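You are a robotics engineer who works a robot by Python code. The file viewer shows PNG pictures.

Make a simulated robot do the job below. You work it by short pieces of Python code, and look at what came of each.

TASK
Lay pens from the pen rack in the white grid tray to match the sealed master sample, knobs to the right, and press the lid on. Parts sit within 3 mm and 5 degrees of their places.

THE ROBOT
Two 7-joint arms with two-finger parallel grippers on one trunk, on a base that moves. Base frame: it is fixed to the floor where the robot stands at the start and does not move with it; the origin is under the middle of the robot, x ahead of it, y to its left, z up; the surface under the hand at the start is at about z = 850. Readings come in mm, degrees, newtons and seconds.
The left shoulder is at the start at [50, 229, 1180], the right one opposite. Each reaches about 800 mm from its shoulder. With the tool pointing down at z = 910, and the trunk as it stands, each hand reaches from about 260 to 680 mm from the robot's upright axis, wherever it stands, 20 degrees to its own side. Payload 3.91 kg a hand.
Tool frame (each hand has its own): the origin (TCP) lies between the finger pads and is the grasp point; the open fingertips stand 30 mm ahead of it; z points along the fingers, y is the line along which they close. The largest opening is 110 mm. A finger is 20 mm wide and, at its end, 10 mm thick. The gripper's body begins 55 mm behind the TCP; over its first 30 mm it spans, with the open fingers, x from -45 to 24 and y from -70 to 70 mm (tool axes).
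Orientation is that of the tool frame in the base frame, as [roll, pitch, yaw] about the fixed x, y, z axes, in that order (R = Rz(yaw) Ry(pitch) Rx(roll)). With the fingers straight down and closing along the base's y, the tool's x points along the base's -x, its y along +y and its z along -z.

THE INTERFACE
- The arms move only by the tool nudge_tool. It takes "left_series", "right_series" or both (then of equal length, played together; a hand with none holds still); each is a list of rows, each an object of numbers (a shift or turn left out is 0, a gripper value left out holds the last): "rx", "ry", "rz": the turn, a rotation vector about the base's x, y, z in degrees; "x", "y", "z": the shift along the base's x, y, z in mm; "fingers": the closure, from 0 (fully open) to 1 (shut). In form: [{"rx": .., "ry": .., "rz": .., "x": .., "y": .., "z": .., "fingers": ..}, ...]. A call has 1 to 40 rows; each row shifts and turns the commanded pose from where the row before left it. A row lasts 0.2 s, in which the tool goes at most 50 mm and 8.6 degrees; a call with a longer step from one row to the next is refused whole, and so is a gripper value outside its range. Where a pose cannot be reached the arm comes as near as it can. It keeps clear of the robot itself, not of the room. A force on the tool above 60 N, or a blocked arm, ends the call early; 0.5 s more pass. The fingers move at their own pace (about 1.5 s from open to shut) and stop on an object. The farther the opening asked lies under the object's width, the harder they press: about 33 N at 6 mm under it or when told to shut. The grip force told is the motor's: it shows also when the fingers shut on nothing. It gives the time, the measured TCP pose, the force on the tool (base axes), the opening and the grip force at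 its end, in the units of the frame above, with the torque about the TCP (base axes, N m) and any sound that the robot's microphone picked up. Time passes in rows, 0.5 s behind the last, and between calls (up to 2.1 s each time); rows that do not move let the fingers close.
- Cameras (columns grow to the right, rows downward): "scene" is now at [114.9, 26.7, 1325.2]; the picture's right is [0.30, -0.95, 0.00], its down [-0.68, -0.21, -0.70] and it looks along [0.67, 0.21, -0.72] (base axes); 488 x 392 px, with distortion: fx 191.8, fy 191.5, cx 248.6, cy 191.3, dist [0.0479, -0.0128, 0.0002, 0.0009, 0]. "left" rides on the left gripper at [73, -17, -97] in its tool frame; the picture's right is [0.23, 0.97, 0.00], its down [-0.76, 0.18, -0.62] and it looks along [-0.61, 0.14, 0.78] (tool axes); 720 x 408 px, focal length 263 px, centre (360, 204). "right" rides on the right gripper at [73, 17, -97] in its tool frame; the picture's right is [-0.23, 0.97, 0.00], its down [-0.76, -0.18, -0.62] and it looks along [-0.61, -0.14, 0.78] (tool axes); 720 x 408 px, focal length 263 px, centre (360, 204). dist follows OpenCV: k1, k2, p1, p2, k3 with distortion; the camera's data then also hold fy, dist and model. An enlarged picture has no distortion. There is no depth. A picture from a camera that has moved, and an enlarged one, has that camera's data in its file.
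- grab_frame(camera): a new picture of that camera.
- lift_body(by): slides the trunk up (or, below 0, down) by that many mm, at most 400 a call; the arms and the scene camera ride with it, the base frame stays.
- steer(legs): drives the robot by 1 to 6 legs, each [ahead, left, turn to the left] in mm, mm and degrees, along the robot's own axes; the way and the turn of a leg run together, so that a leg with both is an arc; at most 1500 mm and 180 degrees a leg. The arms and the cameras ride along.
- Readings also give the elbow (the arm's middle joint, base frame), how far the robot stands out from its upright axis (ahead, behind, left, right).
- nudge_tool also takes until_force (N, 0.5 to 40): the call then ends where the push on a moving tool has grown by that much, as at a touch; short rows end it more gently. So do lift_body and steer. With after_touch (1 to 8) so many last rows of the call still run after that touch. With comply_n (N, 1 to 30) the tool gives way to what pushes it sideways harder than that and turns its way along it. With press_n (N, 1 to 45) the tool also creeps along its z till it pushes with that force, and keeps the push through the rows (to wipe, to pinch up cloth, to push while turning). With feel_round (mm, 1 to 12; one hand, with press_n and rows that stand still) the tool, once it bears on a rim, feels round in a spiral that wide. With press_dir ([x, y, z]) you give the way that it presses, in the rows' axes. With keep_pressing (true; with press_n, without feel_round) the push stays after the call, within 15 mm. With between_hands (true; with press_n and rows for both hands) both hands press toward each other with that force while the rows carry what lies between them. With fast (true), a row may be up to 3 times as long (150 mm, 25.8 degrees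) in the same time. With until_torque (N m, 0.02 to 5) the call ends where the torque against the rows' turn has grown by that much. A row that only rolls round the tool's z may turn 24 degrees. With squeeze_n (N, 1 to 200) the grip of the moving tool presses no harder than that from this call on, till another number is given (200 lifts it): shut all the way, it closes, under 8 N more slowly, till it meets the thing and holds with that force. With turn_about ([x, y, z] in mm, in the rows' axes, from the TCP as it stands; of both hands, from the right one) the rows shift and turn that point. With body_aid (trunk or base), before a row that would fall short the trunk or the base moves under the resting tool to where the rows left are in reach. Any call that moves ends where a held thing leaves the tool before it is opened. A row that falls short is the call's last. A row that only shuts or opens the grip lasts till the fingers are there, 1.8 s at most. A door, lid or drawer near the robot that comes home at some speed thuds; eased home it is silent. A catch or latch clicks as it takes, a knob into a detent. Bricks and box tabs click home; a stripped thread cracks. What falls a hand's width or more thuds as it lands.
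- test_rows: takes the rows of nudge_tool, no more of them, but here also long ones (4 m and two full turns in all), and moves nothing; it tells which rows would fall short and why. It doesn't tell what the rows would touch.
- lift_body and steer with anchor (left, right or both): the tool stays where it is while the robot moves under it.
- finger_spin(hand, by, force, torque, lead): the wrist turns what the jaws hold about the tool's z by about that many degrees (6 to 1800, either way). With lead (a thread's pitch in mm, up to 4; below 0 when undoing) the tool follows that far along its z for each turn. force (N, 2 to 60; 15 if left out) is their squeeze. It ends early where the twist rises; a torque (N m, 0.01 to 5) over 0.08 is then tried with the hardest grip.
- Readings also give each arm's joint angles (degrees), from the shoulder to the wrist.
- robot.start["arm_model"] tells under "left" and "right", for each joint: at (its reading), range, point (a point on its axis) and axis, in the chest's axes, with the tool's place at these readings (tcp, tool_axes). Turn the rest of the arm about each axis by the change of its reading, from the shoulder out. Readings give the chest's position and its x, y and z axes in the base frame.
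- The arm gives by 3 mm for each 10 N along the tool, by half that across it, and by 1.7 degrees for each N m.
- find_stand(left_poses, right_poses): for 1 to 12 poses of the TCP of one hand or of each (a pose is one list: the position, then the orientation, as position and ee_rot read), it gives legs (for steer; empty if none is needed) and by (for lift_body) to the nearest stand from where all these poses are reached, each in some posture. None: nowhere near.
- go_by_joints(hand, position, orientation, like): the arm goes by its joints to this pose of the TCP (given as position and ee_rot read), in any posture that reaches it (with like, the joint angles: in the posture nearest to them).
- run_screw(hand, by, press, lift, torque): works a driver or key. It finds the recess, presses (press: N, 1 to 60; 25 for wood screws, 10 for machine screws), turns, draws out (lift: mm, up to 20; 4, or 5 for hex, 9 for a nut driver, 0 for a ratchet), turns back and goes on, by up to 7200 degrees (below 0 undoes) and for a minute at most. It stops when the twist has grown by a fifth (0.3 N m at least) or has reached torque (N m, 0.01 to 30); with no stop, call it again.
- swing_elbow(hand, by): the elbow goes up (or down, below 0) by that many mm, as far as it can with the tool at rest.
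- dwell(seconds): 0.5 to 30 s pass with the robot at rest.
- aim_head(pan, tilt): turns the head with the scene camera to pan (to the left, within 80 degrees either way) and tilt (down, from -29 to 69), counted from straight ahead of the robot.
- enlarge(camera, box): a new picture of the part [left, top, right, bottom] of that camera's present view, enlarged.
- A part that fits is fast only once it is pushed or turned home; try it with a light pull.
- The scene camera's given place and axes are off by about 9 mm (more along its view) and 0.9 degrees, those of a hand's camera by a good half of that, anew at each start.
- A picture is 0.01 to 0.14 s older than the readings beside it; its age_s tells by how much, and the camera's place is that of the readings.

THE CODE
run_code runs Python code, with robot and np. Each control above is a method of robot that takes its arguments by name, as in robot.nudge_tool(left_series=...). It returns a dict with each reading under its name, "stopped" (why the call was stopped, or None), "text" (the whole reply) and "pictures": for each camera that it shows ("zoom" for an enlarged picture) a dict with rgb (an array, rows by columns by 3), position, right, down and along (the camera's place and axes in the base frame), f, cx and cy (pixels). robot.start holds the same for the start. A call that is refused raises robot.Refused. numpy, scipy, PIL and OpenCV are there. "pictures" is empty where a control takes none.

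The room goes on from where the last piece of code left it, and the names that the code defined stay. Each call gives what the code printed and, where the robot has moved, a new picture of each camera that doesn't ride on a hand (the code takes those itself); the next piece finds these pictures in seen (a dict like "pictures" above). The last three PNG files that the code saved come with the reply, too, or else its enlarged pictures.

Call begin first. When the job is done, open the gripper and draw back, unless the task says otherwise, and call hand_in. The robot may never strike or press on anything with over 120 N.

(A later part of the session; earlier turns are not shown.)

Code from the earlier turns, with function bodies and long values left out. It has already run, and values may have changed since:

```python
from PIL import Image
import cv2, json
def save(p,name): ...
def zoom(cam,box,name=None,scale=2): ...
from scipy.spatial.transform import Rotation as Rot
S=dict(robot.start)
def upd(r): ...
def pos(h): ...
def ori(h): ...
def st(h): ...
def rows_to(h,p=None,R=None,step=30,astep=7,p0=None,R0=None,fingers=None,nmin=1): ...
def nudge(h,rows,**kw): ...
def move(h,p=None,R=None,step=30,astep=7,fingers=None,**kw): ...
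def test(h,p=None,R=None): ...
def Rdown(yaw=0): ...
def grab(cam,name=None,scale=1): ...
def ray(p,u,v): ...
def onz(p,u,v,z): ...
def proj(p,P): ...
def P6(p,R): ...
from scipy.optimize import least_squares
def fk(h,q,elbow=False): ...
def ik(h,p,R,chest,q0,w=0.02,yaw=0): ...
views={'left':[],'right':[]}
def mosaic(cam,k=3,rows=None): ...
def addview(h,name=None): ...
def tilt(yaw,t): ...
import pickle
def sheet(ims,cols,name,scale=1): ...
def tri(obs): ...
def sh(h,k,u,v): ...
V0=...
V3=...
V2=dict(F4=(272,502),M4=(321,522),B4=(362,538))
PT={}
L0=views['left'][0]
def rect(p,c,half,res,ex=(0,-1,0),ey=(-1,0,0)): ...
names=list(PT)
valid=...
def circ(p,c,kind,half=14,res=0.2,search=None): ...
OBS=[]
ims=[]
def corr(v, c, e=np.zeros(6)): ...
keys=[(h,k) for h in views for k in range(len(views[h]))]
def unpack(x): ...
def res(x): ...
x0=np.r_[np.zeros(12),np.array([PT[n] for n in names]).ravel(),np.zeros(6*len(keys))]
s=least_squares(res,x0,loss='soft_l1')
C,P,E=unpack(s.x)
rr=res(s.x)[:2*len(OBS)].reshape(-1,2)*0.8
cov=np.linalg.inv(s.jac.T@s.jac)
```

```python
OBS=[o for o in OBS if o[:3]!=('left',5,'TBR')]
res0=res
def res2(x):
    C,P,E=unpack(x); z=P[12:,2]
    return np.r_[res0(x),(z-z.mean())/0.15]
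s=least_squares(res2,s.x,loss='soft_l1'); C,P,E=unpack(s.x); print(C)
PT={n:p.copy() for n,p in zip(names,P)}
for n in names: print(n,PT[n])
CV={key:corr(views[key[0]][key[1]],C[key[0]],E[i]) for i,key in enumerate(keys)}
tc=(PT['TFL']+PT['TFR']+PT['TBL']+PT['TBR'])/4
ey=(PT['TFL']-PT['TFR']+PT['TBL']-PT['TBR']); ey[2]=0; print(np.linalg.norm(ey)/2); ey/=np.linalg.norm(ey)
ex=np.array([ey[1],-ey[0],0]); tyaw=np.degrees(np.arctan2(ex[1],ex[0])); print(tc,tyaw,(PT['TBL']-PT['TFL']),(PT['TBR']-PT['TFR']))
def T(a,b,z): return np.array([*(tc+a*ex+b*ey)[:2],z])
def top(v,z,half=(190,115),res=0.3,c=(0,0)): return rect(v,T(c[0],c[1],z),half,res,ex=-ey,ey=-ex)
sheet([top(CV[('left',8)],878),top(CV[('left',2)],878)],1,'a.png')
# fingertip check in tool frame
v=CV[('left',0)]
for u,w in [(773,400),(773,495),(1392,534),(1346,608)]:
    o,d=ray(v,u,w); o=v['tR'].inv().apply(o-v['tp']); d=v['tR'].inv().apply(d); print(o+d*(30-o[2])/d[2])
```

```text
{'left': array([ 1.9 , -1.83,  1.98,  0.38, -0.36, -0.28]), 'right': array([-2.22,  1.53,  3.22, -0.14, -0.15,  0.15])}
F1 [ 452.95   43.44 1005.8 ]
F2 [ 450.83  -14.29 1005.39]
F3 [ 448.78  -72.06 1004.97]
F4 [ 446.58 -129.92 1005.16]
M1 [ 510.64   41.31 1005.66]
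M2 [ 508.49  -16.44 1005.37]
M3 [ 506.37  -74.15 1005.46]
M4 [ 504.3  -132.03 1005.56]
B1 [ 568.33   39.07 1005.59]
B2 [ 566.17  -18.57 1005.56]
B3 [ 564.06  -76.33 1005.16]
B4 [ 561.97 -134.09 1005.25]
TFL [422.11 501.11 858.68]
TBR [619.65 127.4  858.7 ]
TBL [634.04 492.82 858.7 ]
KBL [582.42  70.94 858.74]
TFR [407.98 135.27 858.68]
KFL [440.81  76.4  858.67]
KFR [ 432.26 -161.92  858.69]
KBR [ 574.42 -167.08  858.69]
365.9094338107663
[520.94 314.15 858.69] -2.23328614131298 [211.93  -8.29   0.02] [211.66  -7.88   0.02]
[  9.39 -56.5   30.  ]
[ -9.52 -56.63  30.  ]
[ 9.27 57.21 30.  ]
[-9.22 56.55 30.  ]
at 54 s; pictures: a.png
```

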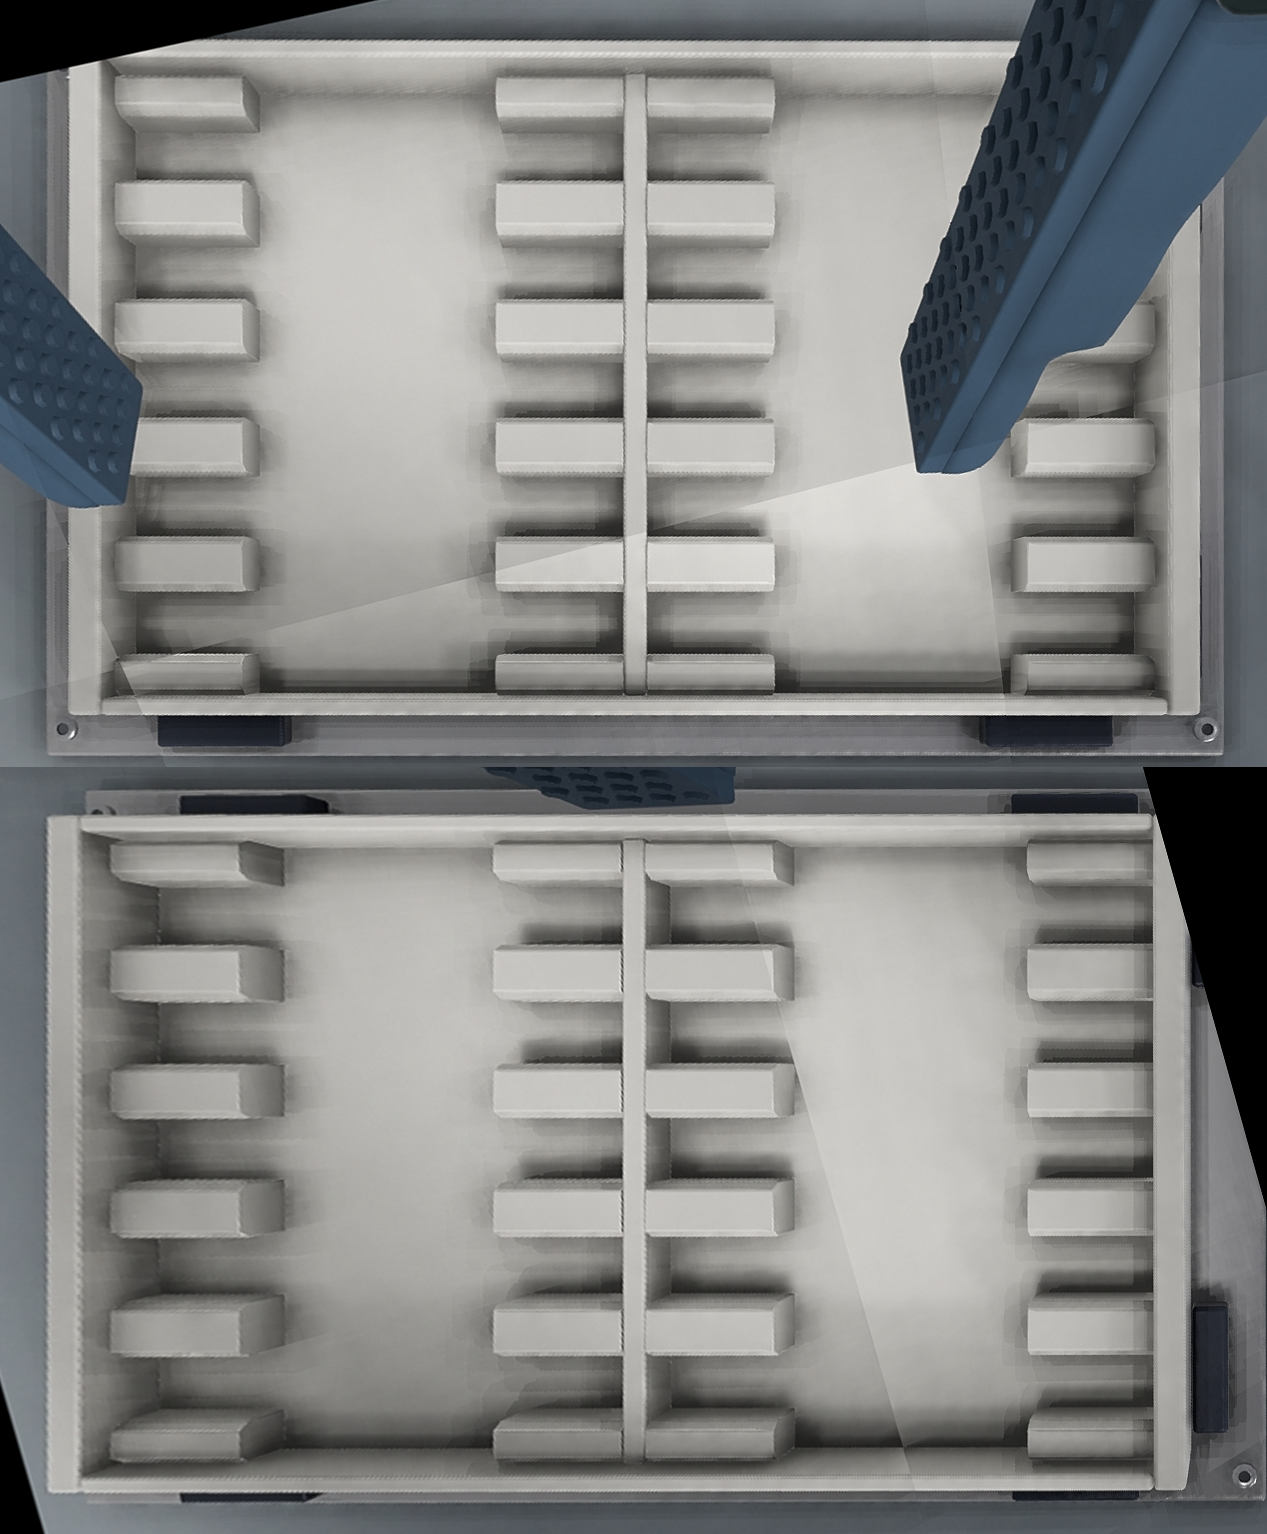

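```python
def unwrap(v,c,r=8.5,z0=880,z1=1008):
    az=np.radians(np.arange(90,300,2.0)); z=np.arange(z0,z1,0.3)
    Z,A=np.meshgrid(z,az)
    P=np.stack([c[0]+r*np.cos(A),c[1]+r*np.sin(A),Z],-1); uv=proj(v,P).astype(np.float32)-.5
    im=cv2.remap(v['rgb'],uv[...,0],uv[...,1],cv2.INTER_CUBIC)
    d=v['position'][:2]-c[:2]; vis=(np.cos(A)*d[0]+np.sin(A)*d[1])>r
    im[~vis]=0
    for a in (180,225): im[int((a-90)/2),:20]=(255,255,0)
    return im
ims=[]
for n in names[:12]:
    ims+= [unwrap(CV[('right',0)],PT[n]),unwrap(CV[('right',1)],PT[n])]
sheet(ims,4,'a.png')
for z in (886,):
    sheet([top(CV[('left',k)],z,res=0.5) for k in (8,2,4,5,7,6)],2,'b.png')
zoom('scene',[265,150,395,260],'c.png')
```

```text
at 54 s; pictures: a.png, b.png, c.png
```

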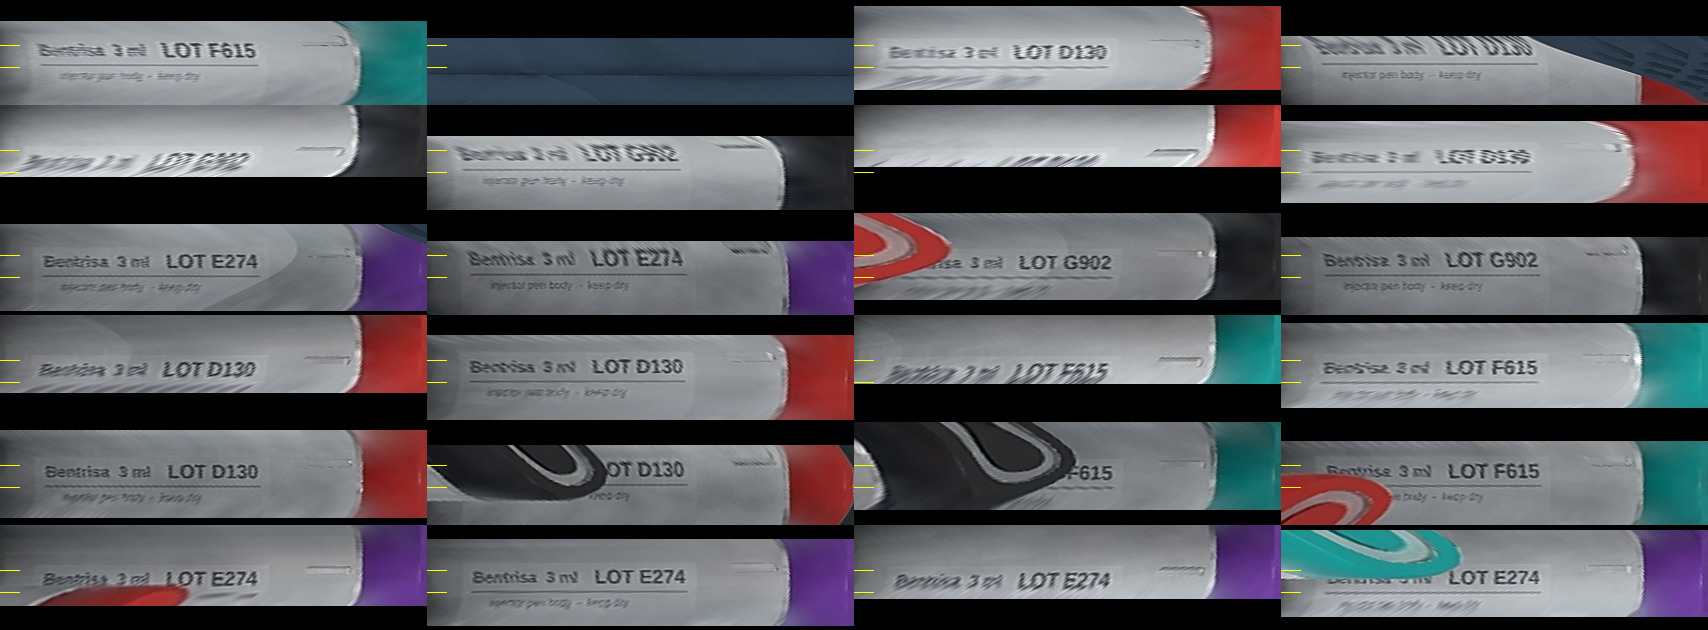

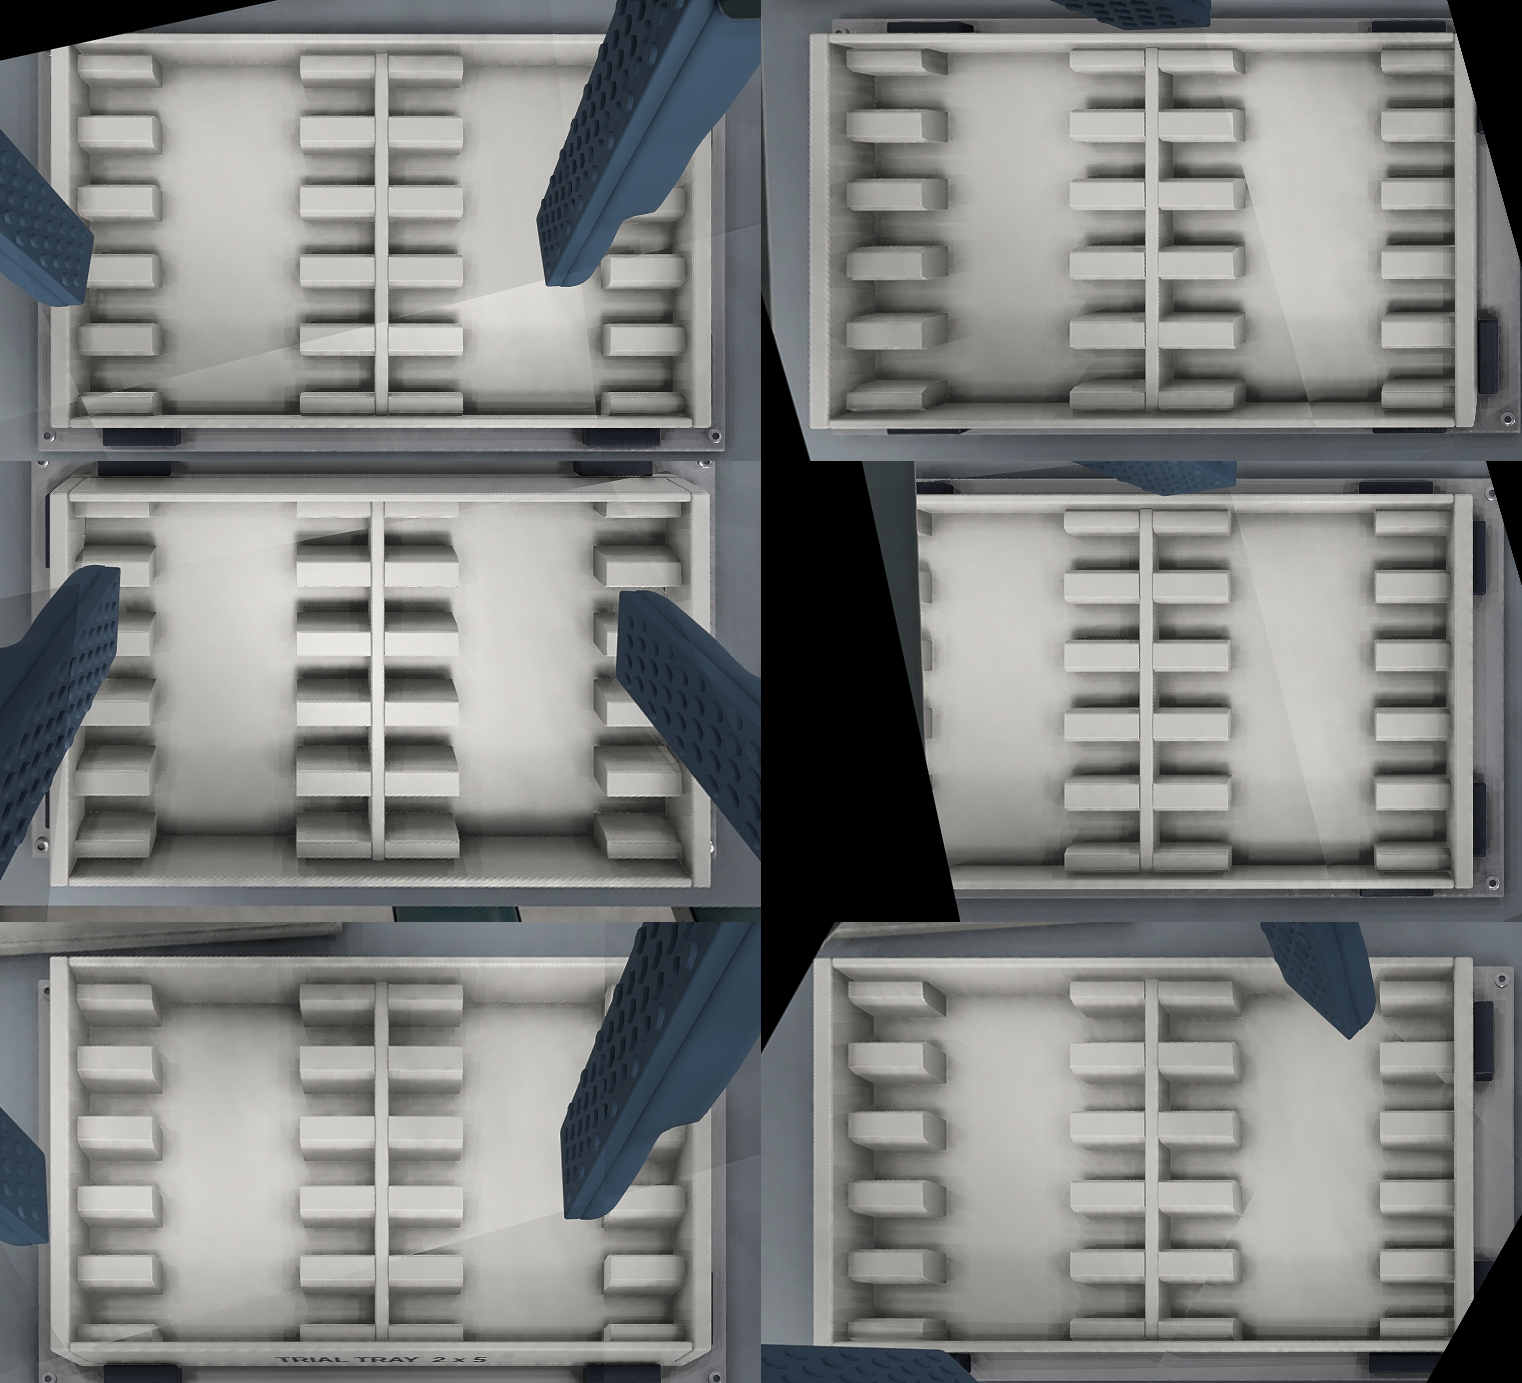

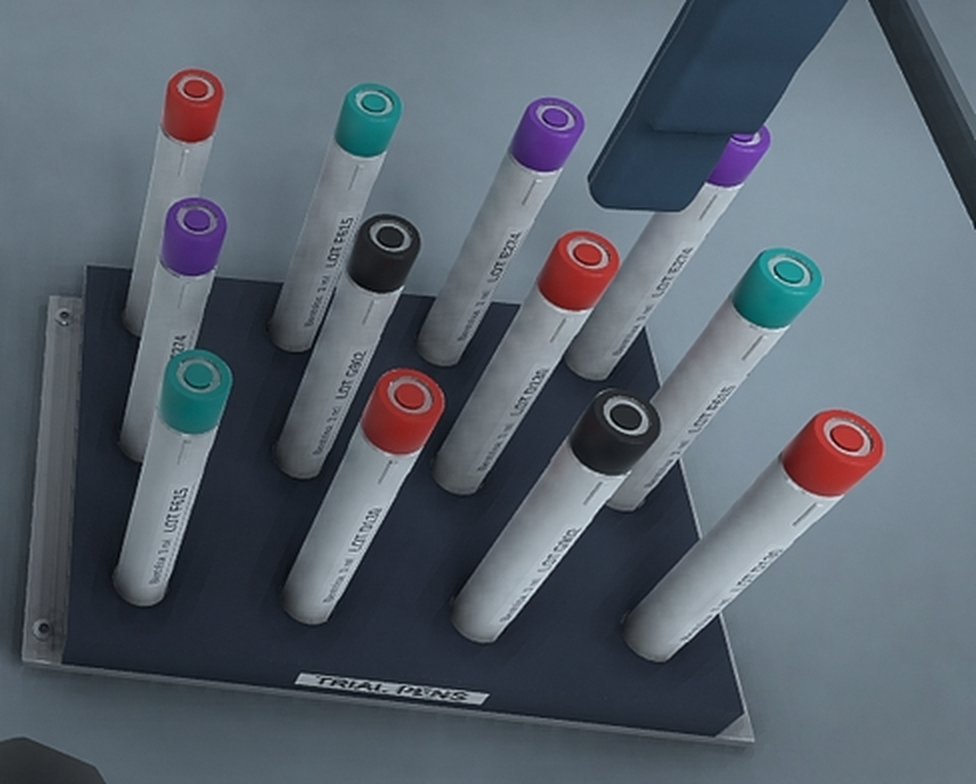

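```python
RL=Rdown(90+tyaw); RP=Rdown(-90+tyaw)
Mh=Rot.from_matrix(np.array([[0,0,-1],[1,0,0],[0,-1,0]]).T)
RH=Rot.from_euler('z',tyaw,degrees=True)*Mh*Rdown(-90)
print(RH.as_matrix())
for dz in (0,50):
    ch=np.array(S['chest position'])+[0,0,dz]
    for p in [T(71,80,895),T(-71,-80,895),(520,240,1140),(520,240,1180)]: print('L',p,*ik('left',p,RL,ch,np.array([90,40,-100,110,-80,80,-20.])))
    for p in [(447,-130,1170),(453,43,1170),(568,39,1000)]: print('R',p,*ik('right',p,RP,ch,np.array([100,40,-100,110,-80,80,-20.])))
    print('H',*ik('right',(520,170,1120),RH,ch,np.array([60,40,-60,110,-50,40,20.])))
r=upd(robot.go_by_joints(hand='left',position=[520,380,1120],orientation=P6([0,0,0],RL)[3:],like=[100,55,-100,115,-80,85,-30])); print(r['stopped']); st('left'); print(S['left_elbow'],S['chest position'])
```

```text
[[ 1.    0.    0.04]
 [-0.04  0.    1.  ]
 [ 0.   -1.    0.  ]]
L [595.01 391.32 895.  ] [ 81.84  53.45 -95.46  93.06 -95.6   78.29 -51.8 ] 0.004419216987152117 [ 358.76  566.45 1147.81]
L [446.88 236.98 895.  ] [  82.7    43.3  -101.7   125.49 -104.21   79.65   -8.2 ] 0.015146061330527181 [ 397.03  527.62 1143.77]
L (520, 240, 1140) [ 126.53   37.21 -107.01  105.68  -60.93   88.67  -28.47] 0.01158484569237618 [ 371.56  501.51 1327.29]
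L (520, 240, 1180) [ 132.13   35.5  -108.12  101.44  -55.72   91.62  -31.31] 0.015863866178970436 [ 359.91  493.79 1350.26]
R (447, -130, 1170) [ 137.71   57.5  -108.01  120.08  -57.19   97.71  -26.99] 0.022722922984869984 [ 287.84 -379.98 1308.99]
R (453, 43, 1170) [ 131.62   26.19 -100.85  109.48  -52.26   86.56   -9.31] 0.009499497849278218 [ 377.36 -247.96 1365.77]
R (568, 39, 1000) [ 101.85   23.22 -102.98   95.22  -79.79   80.94  -17.82] 0.005558140254741507 [ 447.67 -233.07 1233.75]
H [ 55.79  32.47 -60.55 112.28 -65.59  26.33  44.84] 0.0011096137908656978 [ 389.93 -280.5  1033.92]
L [595.01 391.32 895.  ] [  73.68   51.53  -92.73   89.42 -100.29   74.5   -52.7 ] 0.0031665363776007018 [ 360.24  559.59 1168.66]
L [446.88 236.98 895.  ] [  73.27   42.46 -100.99  121.46 -112.6    78.01   -9.62] 0.010929428531918214 [ 391.06  524.07 1154.86]
L (520, 240, 1140) [ 118.73   38.79 -105.66  109.64  -68.17   85.65  -25.3 ] 0.008162008123598422 [ 385.44  508.48 1345.37]
L (520, 240, 1180) [ 125.04   37.57 -106.74  106.6   -62.31   88.    -27.8 ] 0.01075582800808334 [ 374.43  503.12 1371.21]
R (447, -130, 1170) [ 129.73   60.19 -107.21  125.4   -64.22   93.58  -24.72] 0.01625594207202239 [ 295.43 -388.24 1332.59]
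R (453, 43, 1170) [ 124.81   26.82 -101.23  114.45  -59.58   82.74   -5.23] 0.005500845137165489 [ 397.05 -251.11 1387.88]
R (568, 39, 1000) [  93.84   23.3  -101.75   94.82  -87.3    79.53  -16.86] 0.004741613859342647 [ 452.48 -233.4  1243.6 ]
H [ 47.69  31.34 -59.44 109.66 -63.34  27.95  34.2 ] 0.0006104392354974228 [ 369.65 -275.29 1051.35]
None
left pos [ 520.4  381.  1119. ] rot [179.8  -0.1 -92.3] F [ 0.1 -0.7 -0.6] gap 110.1 gf 0.0 q [108.8  61.  -89.  109.1 -75.2 103.4 -42.4] stop None
[319.2, 588.4, 1235.4] [110.9, 99.9, 1181.2]
at 59 s; pictures: scene
```

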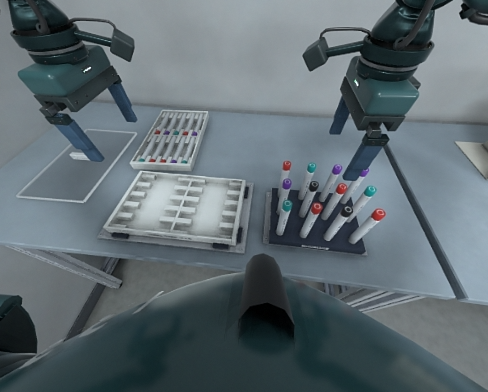

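```python
r=upd(robot.lift_body(by=50)); st('left'); st('right')
def fo(g): return 1-g/110.
move('right',[500,0,1180],RP,fingers=fo(42)); st('right')
move('left',[520,420,1170],RL,fingers=fo(42)); st('left')
HR=np.array([520,160,1140.])
test('right',HR,RH)
rows=rows_to('right',HR,RH,astep=6)
for part in (rows[:10],rows[10:]):
    nudge('right',part); st('right'); print(S['right_elbow'],S['chest position'])
```

```text
left pos [ 519.5  381.1 1169.4] rot [179.8  -0.1 -92.3] F [-0.1  0.3  0.2] gap 110.1 gf 0.2 q [110.4  61.  -90.5 109.1 -74.5 103.  -42.5] stop None
right pos [ 510.2  -40.6 1169.4] rot [179.7   0.3  90.2] F [-0.4  0.4 -0.1] gap 110.2 gf 0.1 q [117.6  39.9 -98.5 109.9 -67.5  91.9 -21.4] stop None
right pos [ 501.4    0.2 1179.7] rot [-179.7    0.    87.7] F [ 0.4  0.3 -0.7] gap 41.5 gf 0.0 q [118.2  33.3 -96.7 108.  -64.8  91.5 -14.1] stop None
left pos [ 520.6  419.  1170.5] rot [179.8   0.2 -92.3] F [-0.3  0.  -0.7] gap 57.4 gf 0.1 q [110.   65.5 -90.1 107.1 -76.5 105.  -48.9] stop None
every row is in reach
right pos [ 509.6   79.8 1160.2] rot [-135.   -19.3   42.7] F [ 0.1 -0.1  1.1] gap 41.5 gf 0.1 q [ 99.2  38.3 -91.6 100.7 -41.6  64.7   3.2] stop None
[411.5, -306.0, 1268.9] [110.2, 100.3, 1229.6]
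right pos [ 519.6  160.5 1140.9] rot [-90.5   0.4  -2.3] F [-0.3  0.3 -0.8] gap 41.5 gf 0.0 q [ 68.2  38.9 -80.9 111.8 -24.9  16.6   8. ] stop None
[396.0, -308.9, 1135.8] [110.2, 100.2, 1229.6]
at 67 s; pictures: scene
```

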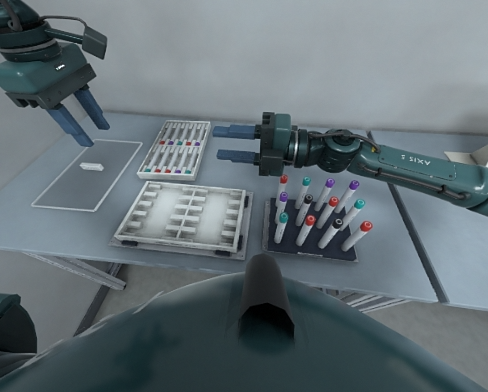

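```python
def cam(h,box=None):
    p=robot.enlarge(camera=h,box=box)['pictures']['zoom'] if box else grab(h)
    if h=='scene': return p
    p=dict(p); p['tp']=pos(h); p['tR']=ori(h); return corr(p,C[h])
def settle(h,p,R,tol=0.7,atol=0.45,n=3):
    for i in range(n):
        e=np.linalg.norm(pos(h)-p); a=np.degrees((ori(h)*R.inv()).magnitude())
        if e<tol and a<atol: break
        r=nudge(h,rows_to(h,p,R)+[{'x':0}])
        if r['stopped']: break
def draw(p,pts,col=(255,255,0)):
    im=p['rgb'].copy()
    for q in pts:
        u,v=proj(p,q)-0.5; cv2.circle(im,(int(u*16),int(v*16)),32,col,-1,cv2.LINE_AA,4)
    return im
c=PT['F1']
move('right',[c[0],c[1],1175],RP,astep=6)
move('right',[c[0],c[1],1045],RP); settle('right',np.array([c[0],c[1],1045]),RP); st('right')
p=cam('right',[240,50,480,186]); print(circ(p,c,'pen',search=5)-c)
Image.fromarray(draw(p,[c,pos('right')+[0,0,-30]])).save('a.png')
```

```text
right pos [ 454.1   42.6 1045.1] rot [180.   -0.1  87.8] F [ 0.6 -0.2  1.2] gap 41.5 gf 0.1 q [ 110.4   25.1 -109.9  120.   -78.9   71.6    2. ] stop None
[ 0.  -0.6  0. ]
at 75 s; pictures: scene, a.png
```

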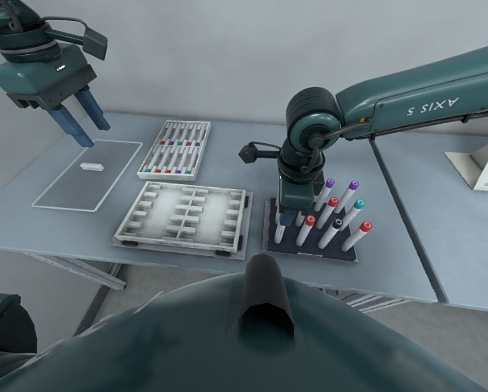

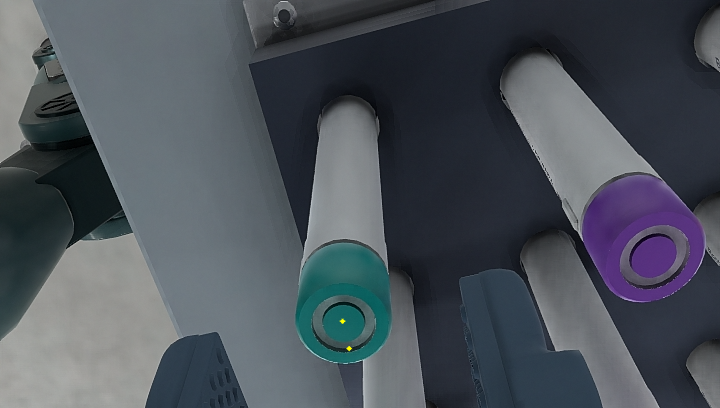

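```python
ZG=1000.
g=np.array([c[0],c[1]-0.3,ZG])
move('right',g,RP,step=10,until_force=5); st('right')
settle('right',g,RP); st('right')
nudge('right',[{'fingers':1}]+[{'x':0}]*3,squeeze_n=20); st('right')
pg,Rg=pos('right'),ori('right')
nudge('right',[{'z':5}]*8,until_force=8); st('right')
p=cam('right',[240,50,480,286]); Image.fromarray(p['rgb']).save('a.png')
```

```text
right pos [ 452.9   42.4 1000.8] rot [-179.9   -0.2   87.9] F [-0.4 -0.2  0.4] gap 41.5 gf 0.0 q [ 105.5   23.8 -113.7  119.6  -85.7   68.     4.2] stop None
right pos [455.   41.  999.6] rot [-180.    -0.1   87.9] F [-0.1  0.2  0.6] gap 41.5 gf 0.1 q [ 105.3   24.1 -113.9  119.5  -86.    68.     3.8] stop None
right pos [454.8  41.1 999.4] rot [-179.9   -0.1   87.9] F [ 0.  -0.6 -0.4] gap 18.2 gf 19.4 q [ 105.3   24.1 -113.9  119.5  -85.9   68.     3.8] stop None
right pos [ 453.9   41.  1040. ] rot [-179.9   -0.1   87.9] F [0.3 0.3 0.4] gap 18.2 gf 19.2 q [ 109.1   25.5 -109.7  120.1  -80.1   71.9    2.1] stop None
at 83 s; pictures: scene, a.png
```

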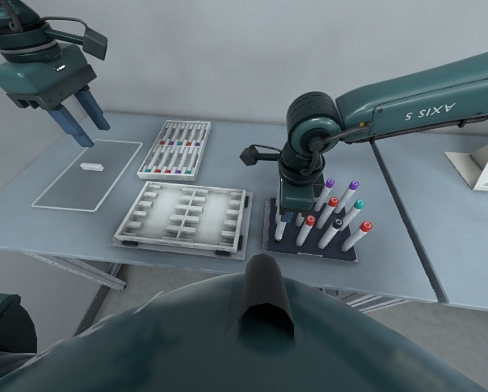

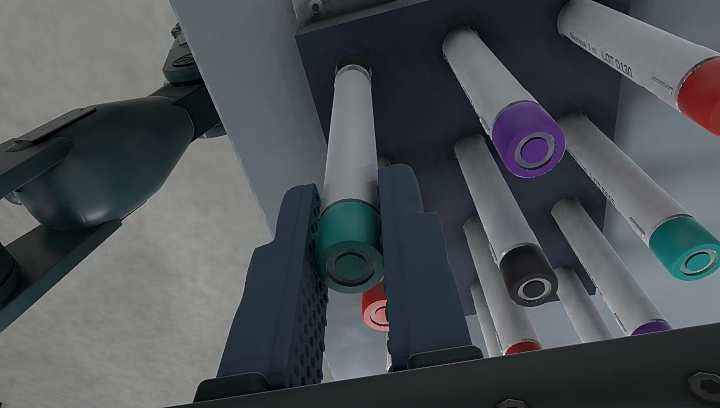

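```python
move('right',pos('right')*[1,1,0]+[0,0,1180],step=20); st('right')
move('right',HR,RH,astep=5); st('right')
for rows in ([{'x':0}],[{'x':0}]*3,[{'x':1}],[{'x':1}],[{'x':1}],[{'x':-1}],[{'x':-1}],[{'x':-1}],[{'y':1}],[{'y':1}],[{'y':-2}],[{'z':1}],[{'z':-1}]):
    nudge('left',rows); print(rows,pos('left'),S['left_ee_rot'],S['left_joint angles'],pos('right'))
zoom('scene',[150,100,310,220],'a.png')
```

```text
right pos [ 453.7   41.7 1180. ] rot [-179.9   -0.2   87.9] F [-1.2  0.1  0.5] gap 18.2 gf 19.2 q [122.7  27.7 -97.9 114.  -60.4  85.7  -4.7] stop None
right pos [ 522.9  159.5 1139.1] rot [-90.    0.3  -2. ] F [-0.5 -0.4 -0.5] gap 18.2 gf 19.2 q [ 67.4  38.7 -80.6 110.8 -22.8  17.7   5.3] stop None
[{'x': 0}] [ 520.2  418.9 1170.5] [179.8, 0.2, -92.3] [109.7, 65.7, -90.3, 107.6, -76.8, 104.5, -48.8] [ 522.8  159.5 1138.7]
[{'x': 0}, {'x': 0}, {'x': 0}] [ 520.2  418.9 1170.5] [179.8, 0.2, -92.3] [109.7, 65.7, -90.3, 107.6, -76.8, 104.5, -48.8] [ 522.8  159.6 1138.7]
[{'x': 1}] [ 521.7  418.8 1170.5] [179.9, 0.2, -92.3] [109.7, 65.6, -90.3, 107.3, -76.8, 104.5, -48.9] [ 522.8  159.6 1138.7]
[{'x': 1}] [ 523.9  418.1 1169.4] [179.8, 0.2, -92.3] [109.6, 65.4, -90.3, 107.0, -76.9, 104.5, -49.1] [ 522.9  159.6 1138.7]
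[{'x': 1}] [ 524.3  419.2 1169.5] [179.8, 0.2, -92.3] [109.5, 65.3, -90.3, 106.8, -77.0, 104.5, -49.2] [ 522.9  159.6 1138.7]
[{'x': -1}] [ 523.1  420.  1171.1] [179.8, 0.3, -92.3] [109.6, 65.4, -90.2, 107.0, -76.8, 104.6, -49.1] [ 522.8  159.5 1138.7]
[{'x': -1}] [ 522.4  419.2 1168.4] [179.9, 0.3, -92.3] [109.6, 65.5, -90.3, 107.3, -76.9, 104.5, -49.0] [ 522.8  159.6 1138.7]
[{'x': -1}] [ 519.8  418.8 1169.4] [179.8, 0.3, -92.3] [109.6, 65.7, -90.2, 107.5, -76.8, 104.5, -48.8] [ 522.8  159.6 1138.7]
[{'y': 1}] [ 521.   420.7 1171.3] [179.8, 0.2, -92.3] [109.7, 65.7, -90.1, 107.4, -76.8, 104.7, -49.0] [ 522.8  159.6 1138.7]
[{'y': 1}] [ 522.   421.9 1170.9] [179.9, 0.2, -92.3] [109.7, 65.9, -90.1, 107.4, -76.8, 104.8, -49.1] [ 522.8  159.6 1138.7]
[{'y': -2}] [ 521.   419.2 1170.3] [179.9, 0.2, -92.3] [109.6, 65.6, -90.1, 107.4, -76.7, 104.7, -48.8] [ 522.9  159.5 1138.7]
[{'z': 1}] [ 521.   419.2 1170.3] [179.8, 0.2, -92.3] [109.6, 65.6, -90.1, 107.4, -76.7, 104.7, -48.8] [ 522.8  159.6 1138.7]
[{'z': -1}] [ 521.   419.2 1170.2] [179.8, 0.2, -92.3] [109.6, 65.6, -90.1, 107.4, -76.7, 104.7, -48.8] [ 522.8  159.6 1138.7]
at 96 s; pictures: scene, a.png
```

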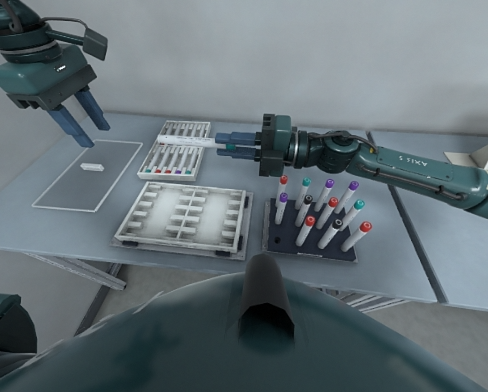

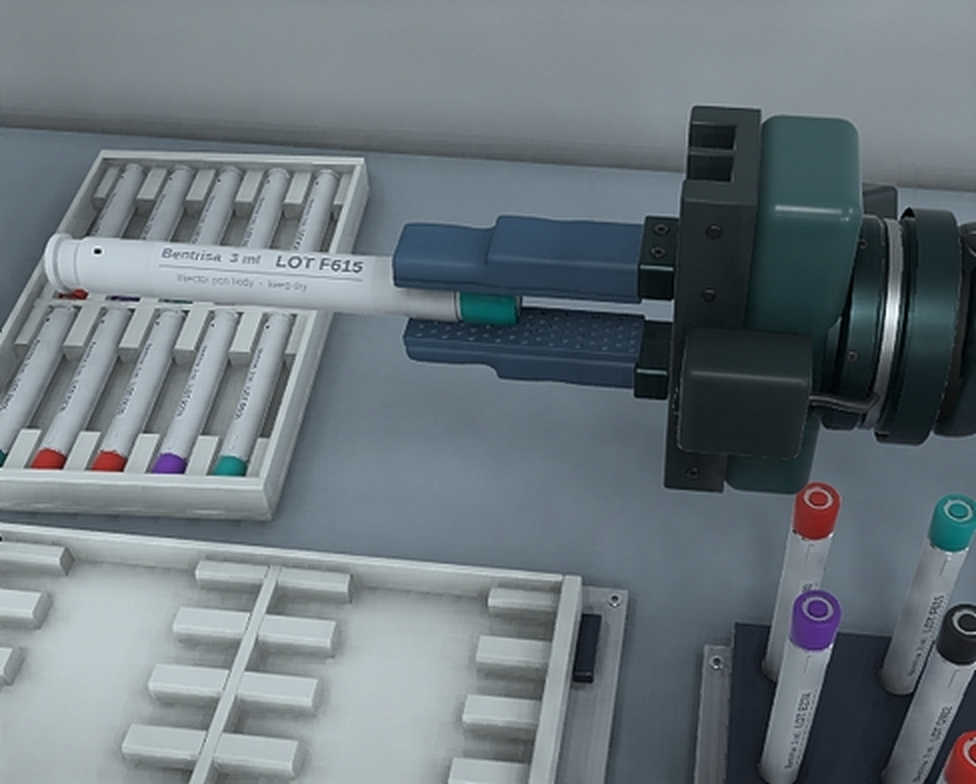

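```python
EST={h:dict(p=pos(h),R=ori(h),P=0.5) for h in('left','right')}
EST['left']['p']=np.array([520.8,419.2,1170.1]); EST['left']['P']=0.1
def nudge(h,rows,**kw):
    r=upd(robot.nudge_tool(**{h+'_series':rows},**kw)); e=EST[h]
    d=np.zeros(3); R=e['R']; ang=0
    for w in rows:
        d+=[w.get(k,0) for k in 'xyz']; rv=np.array([w.get(k,0) for k in('rx','ry','rz')],float); R=Rot.from_rotvec(rv,degrees=True)*R; ang+=np.linalg.norm(rv)
    if r['stopped']: print('STOPPED:',r['stopped'])
    if np.linalg.norm(d)<1e-6 and ang<1e-6 and not r['stopped'] and 'press_n' not in kw: return r
    p=e['p']+d; inn=pos(h)-p
    if r['stopped'] or np.linalg.norm(inn)>4.5 or 'press_n' in kw:
        if not r['stopped']: print('  (off by',inn,')')
        e.update(p=pos(h),R=ori(h),P=0.5); return r
    Pn=e['P']+0.01+(0.002*np.linalg.norm(d))**2+(0.004*ang)**2; K=Pn/(Pn+0.5)
    e.update(p=p+K*inn,P=Pn*(1-K),R=Rot.from_rotvec(max(K,0.3)*(ori(h)*R.inv()).as_rotvec())*R)
    return r
def ep(h): return EST[h]['p'].copy()
def eR(h): return EST[h]['R']
def move(h,p=None,R=None,step=30,astep=6,fingers=None,**kw):
    rows=rows_to(h,p,R,step,astep,fingers=fingers,p0=ep(h),R0=eR(h)); r=None
    for i in range(0,len(rows),40):
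        r=nudge(h,rows[i:i+40],**kw)
        if r['stopped']: break
    return r
def cam(h,box=None):
    p=robot.enlarge(camera=h,box=box)['pictures']['zoom'] if box else grab(h)
    if h=='scene': return p
    p=dict(p); M=MOUNT[h]; tp,tR=ep(h),eR(h)
    p['position']=tp+tR.apply(M['position'])
    for k in('right','down','along'): p[k]=tR.apply(M[k])
    p['tp']=tp; p['tR']=tR
    return p
MOUNT={}
for h in views:
    L=[CV[(h,k)] for k in range(len(views[h]))]; Ls=[corr(v,C[h]) for v in views[h]]
    MOUNT[h]={'position':np.mean([v['tR'].inv().apply(v['position']-v['tp']) for v in Ls],0)}
    for k in('right','down','along'): MOUNT[h][k]=np.mean([v['tR'].inv().apply(v[k]) for v in Ls],0)
    print(h,MOUNT[h],np.std([v['tR'].inv().apply(v['position']-v['tp']) for v in Ls],0))
mid=ep('right')+eR('right').apply([1.9,0,69.3]); print(mid)
move('left',[mid[0],mid[1]+60,mid[2]+55],RL); move('left',mid+[0,0,50],RL); st('left')
pl=cam('left',[180,0,540,204]); pr=cam('right',[180,0,540,204])
pts=[ep('right')+eR('right').apply([1.9,0,z]) for z in(-5.7,30,69.3,144.3)]
sheet([draw(pl,pts),draw(pr,pts),cam('left')['rgb'],cam('right')['rgb']],2,'a.png')
```

```text
left {'position': array([ 75.5 , -17.66, -95.43]), 'right': array([0.23, 0.97, 0.01]), 'down': array([-0.76,  0.18, -0.63]), 'along': array([-0.61,  0.14,  0.78])} [0.7  0.78 0.97]
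right {'position': array([ 70.49,  18.46, -94.81]), 'right': array([-0.23,  0.97, -0.  ]), 'down': array([-0.76, -0.18, -0.62]), 'along': array([-0.61, -0.14,  0.78])} [0.69 1.11 0.54]
[ 527.12  228.79 1138.69]
left pos [ 526.1  229.3 1188.6] rot [-179.6    0.   -92.1] F [0.5 0.  0.2] gap 42.6 gf 0.1 q [111.2  36.8 -89.1 104.3 -70.3  98.6 -23. ] stop None
at 98 s; pictures: scene, a.png
```

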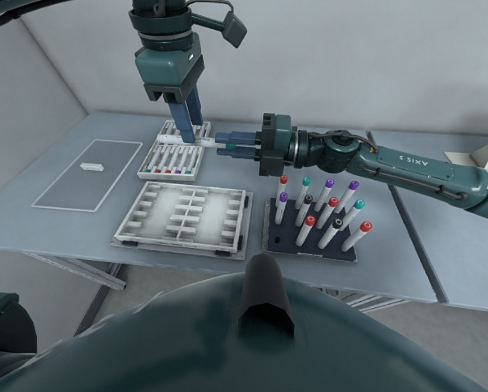

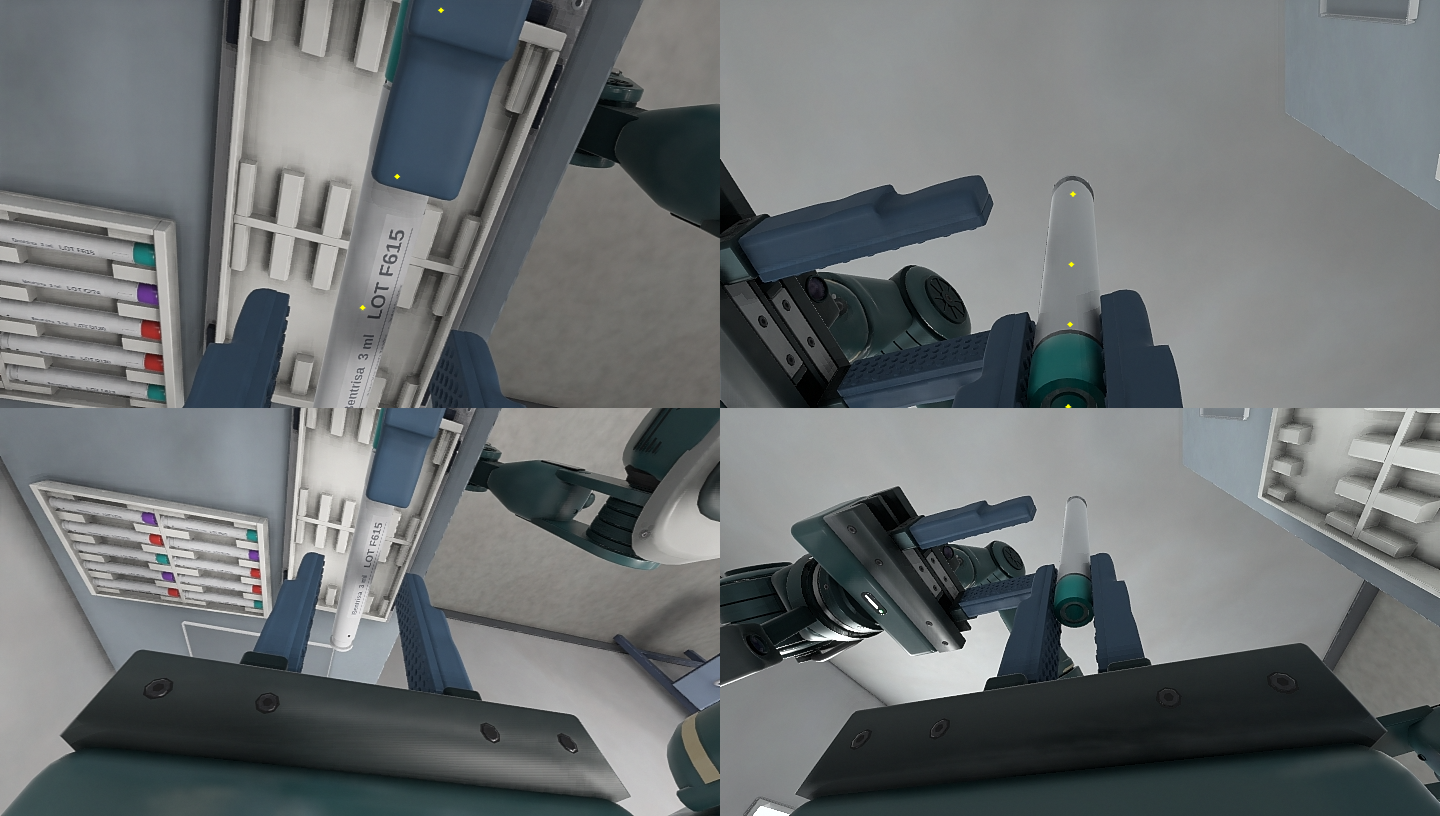

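```python
for d in (0,2,-2,2,-2,2,-2):
    nudge('left',[{'z':d},{'z':0}]); p=grab('left')
    print(d,pos('left'),p['position'],p['position']-pos('left'),S['left_ee_rot'],np.round(p['along']*1000,1))
```

```text
0 [ 526.   229.5 1188.8] [ 538.8  157.1 1285.5] [ 12.8 -72.4  96.7] [-179.6, -0.1, -92.2] [-112.   610.  -784.4]
2 [ 526.   229.  1191.3] [ 538.   155.3 1288.4] [ 12.  -73.7  97.1] [-179.6, -0.1, -92.2] [-112.6  608.8 -785.3]
-2 [ 526.4  229.  1189.4] [ 540.4  156.3 1287. ] [ 14.  -72.7  97.6] [-179.6, 0.0, -92.2] [-113.9  610.  -784.2]
2 [ 526.5  229.4 1191.6] [ 539.8  156.5 1289.3] [ 13.3 -72.9  97.7] [-179.6, -0.1, -92.2] [-112.4  608.4 -785.7]
-2 [ 527.1  229.9 1187.7] [ 540.1  156.9 1286.8] [ 13.  -73.   99.1] [-179.6, 0.0, -92.2] [-111.9  609.  -785.2]
2 [ 525.3  228.3 1191.5] [ 538.9  157.1 1288.3] [ 13.6 -71.2  96.8] [-179.6, -0.1, -92.2] [-112.4  610.6 -783.9]
-2 [ 527.8  229.7 1189.2] [ 539.1  156.1 1285.8] [ 11.3 -73.6  96.6] [-179.6, 0.0, -92.2] [-112.5  610.4 -784. ]
at 102 s; pictures: scene
```

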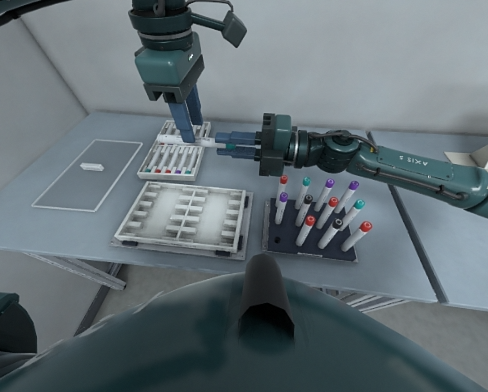

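```python
NOM={}
for h in views:
    NOM[h]={'position':np.mean([v['tR'].inv().apply(v['position']-v['tp']) for v in views[h]],0)}
    for k in('right','down','along'): NOM[h][k]=np.mean([v['tR'].inv().apply(v[k]) for v in views[h]],0)
    print(h,NOM[h],np.degrees(np.std([v['tR'].inv().apply(v['along']) for v in views[h]],0)))
nm=(NOM['left']['position']+NOM['right']['position']*[1,-1,1])/2
NOM['left']['position']=nm; NOM['right']['position']=nm*[1,-1,1]
for h in views:
    for v in views[h]:
        if 'raw' not in v: v['raw']=(v['position'].copy(),v['tp'].copy())
        o=v['tR'].apply(NOM[h]['position']); v['tp']=(v['raw'][1]+v['raw'][0]-o)/2; v['position']=v['tp']+o
def res3(x):
    C,P,E=unpack(x); cv={key:corr(views[key[0]][key[1]],C[key[0]],E[i]) for i,key in enumerate(keys)}
    r=[(proj(cv[(h,k)],P[names.index(n)])-uv)/0.6 for h,k,n,uv in OBS]; z=P[12:,2]
    return np.r_[np.concatenate(r),(E/np.array([.5,.5,.5,.08,.08,.08])).ravel(),x[:12]/np.array([3,3,3,.4,.4,.4]*2),(z-z.mean())/0.15]
s=least_squares(res3,s.x,loss='soft_l1'); C,P,E=unpack(s.x); print(C, E.std(0))
for n,p in zip(names,P): print(n,p,p-PT[n])
PT={n:p.copy() for n,p in zip(names,P)}
CV={key:corr(views[key[0]][key[1]],C[key[0]],E[i]) for i,key in enumerate(keys)}
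for h in views:
    MOUNT[h]={'position':NOM[h]['position']+C[h][:3]}
    for k in('right','down','along'): MOUNT[h][k]=Rot.from_rotvec(C[h][3:],degrees=True).apply(NOM[h][k])
    print(MOUNT[h])
tc=(PT['TFL']+PT['TFR']+PT['TBL']+PT['TBR'])/4
ey=(PT['TFL']-PT['TFR']+PT['TBL']-PT['TBR']); ey[2]=0; print(np.linalg.norm(ey)/2); ey/=np.linalg.norm(ey)
ex=np.array([ey[1],-ey[0],0]); tyaw=np.degrees(np.arctan2(ex[1],ex[0])); print(tc,tyaw)
def toolcam(h,p):
    q=dict(p); q.update(MOUNT[h]); return q
v=toolcam('left',views['left'][0])
for u,w in [(773,400),(773,495),(1392,534),(1346,608)]: print(onz(v,u,w,30))
pl=cam('left',[270,0,450,102]); pl2=cam('left',[260,160,440,262])
a=rect(toolcam('left',pl2),[-40,0,50],(50,25),0.12,ex=(1,0,0),ey=(0,1,0))
b=rect(toolcam('left',pl),[40,0,50],(50,25),0.12,ex=(1,0,0),ey=(0,1,0))
sheet([a,b],2,'a.png')
```

```text
left {'position': array([ 73.6 , -15.83, -97.42]), 'right': array([0.23, 0.97, 0.  ]), 'down': array([-0.76,  0.18, -0.62]), 'along': array([-0.61,  0.14,  0.78])} [0.07 0.08 0.06]
right {'position': array([ 72.71,  16.93, -98.03]), 'right': array([-0.23,  0.97, -0.  ]), 'down': array([-0.76, -0.18, -0.62]), 'along': array([-0.61, -0.14,  0.78])} [0.05 0.1  0.04]
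{'left': array([ 1.88, -0.93,  2.  ,  0.49, -0.36, -0.2 ]), 'right': array([-2.28,  2.26,  2.28, -0.13, -0.18,  0.26])} [0.23 0.24 0.16 0.04 0.05 0.03]
F1 [ 453.31   43.51 1006.34] [0.36 0.07 0.54]
F2 [ 451.07  -14.3  1006.  ] [ 0.24 -0.01  0.61]
F3 [ 448.92  -72.11 1005.7 ] [ 0.13 -0.04  0.72]
F4 [ 446.6  -130.04 1005.91] [ 0.02 -0.12  0.75]
M1 [ 511.06   41.28 1006.26] [ 0.42 -0.03  0.6 ]
M2 [ 508.81  -16.52 1006.04] [ 0.32 -0.09  0.67]
M3 [ 506.59  -74.29 1006.15] [ 0.22 -0.14  0.69]
M4 [ 504.4  -132.21 1006.27] [ 0.1  -0.18  0.71]
B1 [ 568.81   38.92 1006.2 ] [ 0.47 -0.15  0.61]
B2 [ 566.56  -18.76 1006.23] [ 0.39 -0.19  0.67]
B3 [ 564.32  -76.55 1005.88] [ 0.26 -0.22  0.72]
B4 [ 562.21 -134.43 1005.91] [ 0.24 -0.34  0.66]
TFL [422.97 500.6  859.34] [ 0.86 -0.51  0.65]
TBR [620.2  127.13 859.35] [ 0.55 -0.27  0.66]
TBL [634.55 492.56 859.34] [ 0.51 -0.27  0.64]
KBL [582.88  70.71 859.39] [ 0.45 -0.24  0.65]
TFR [408.47 135.42 859.32] [0.49 0.14 0.64]
KFL [441.21  76.43 859.32] [0.4  0.03 0.65]
KFR [ 432.17 -162.09  859.34] [-0.09 -0.17  0.65]
KBR [ 574.47 -167.53  859.34] [ 0.05 -0.45  0.65]
{'position': array([ 75.04, -17.31, -95.72]), 'right': array([0.23, 0.97, 0.01]), 'down': array([-0.76,  0.19, -0.63]), 'along': array([-0.61,  0.14,  0.78])}
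{'position': array([ 70.87,  18.63, -95.44]), 'right': array([-0.23,  0.97, -0.  ]), 'down': array([-0.76, -0.18, -0.63]), 'along': array([-0.61, -0.14,  0.78])}
365.59299040821264
[521.55 313.93 859.34] -2.2615623402694083
[  8.76 -56.22  30.  ]
[-10.2  -56.38  30.  ]
[ 8.7  57.52 30.  ]
[-9.81 56.87 30.  ]
at 102 s; pictures: a.png
```

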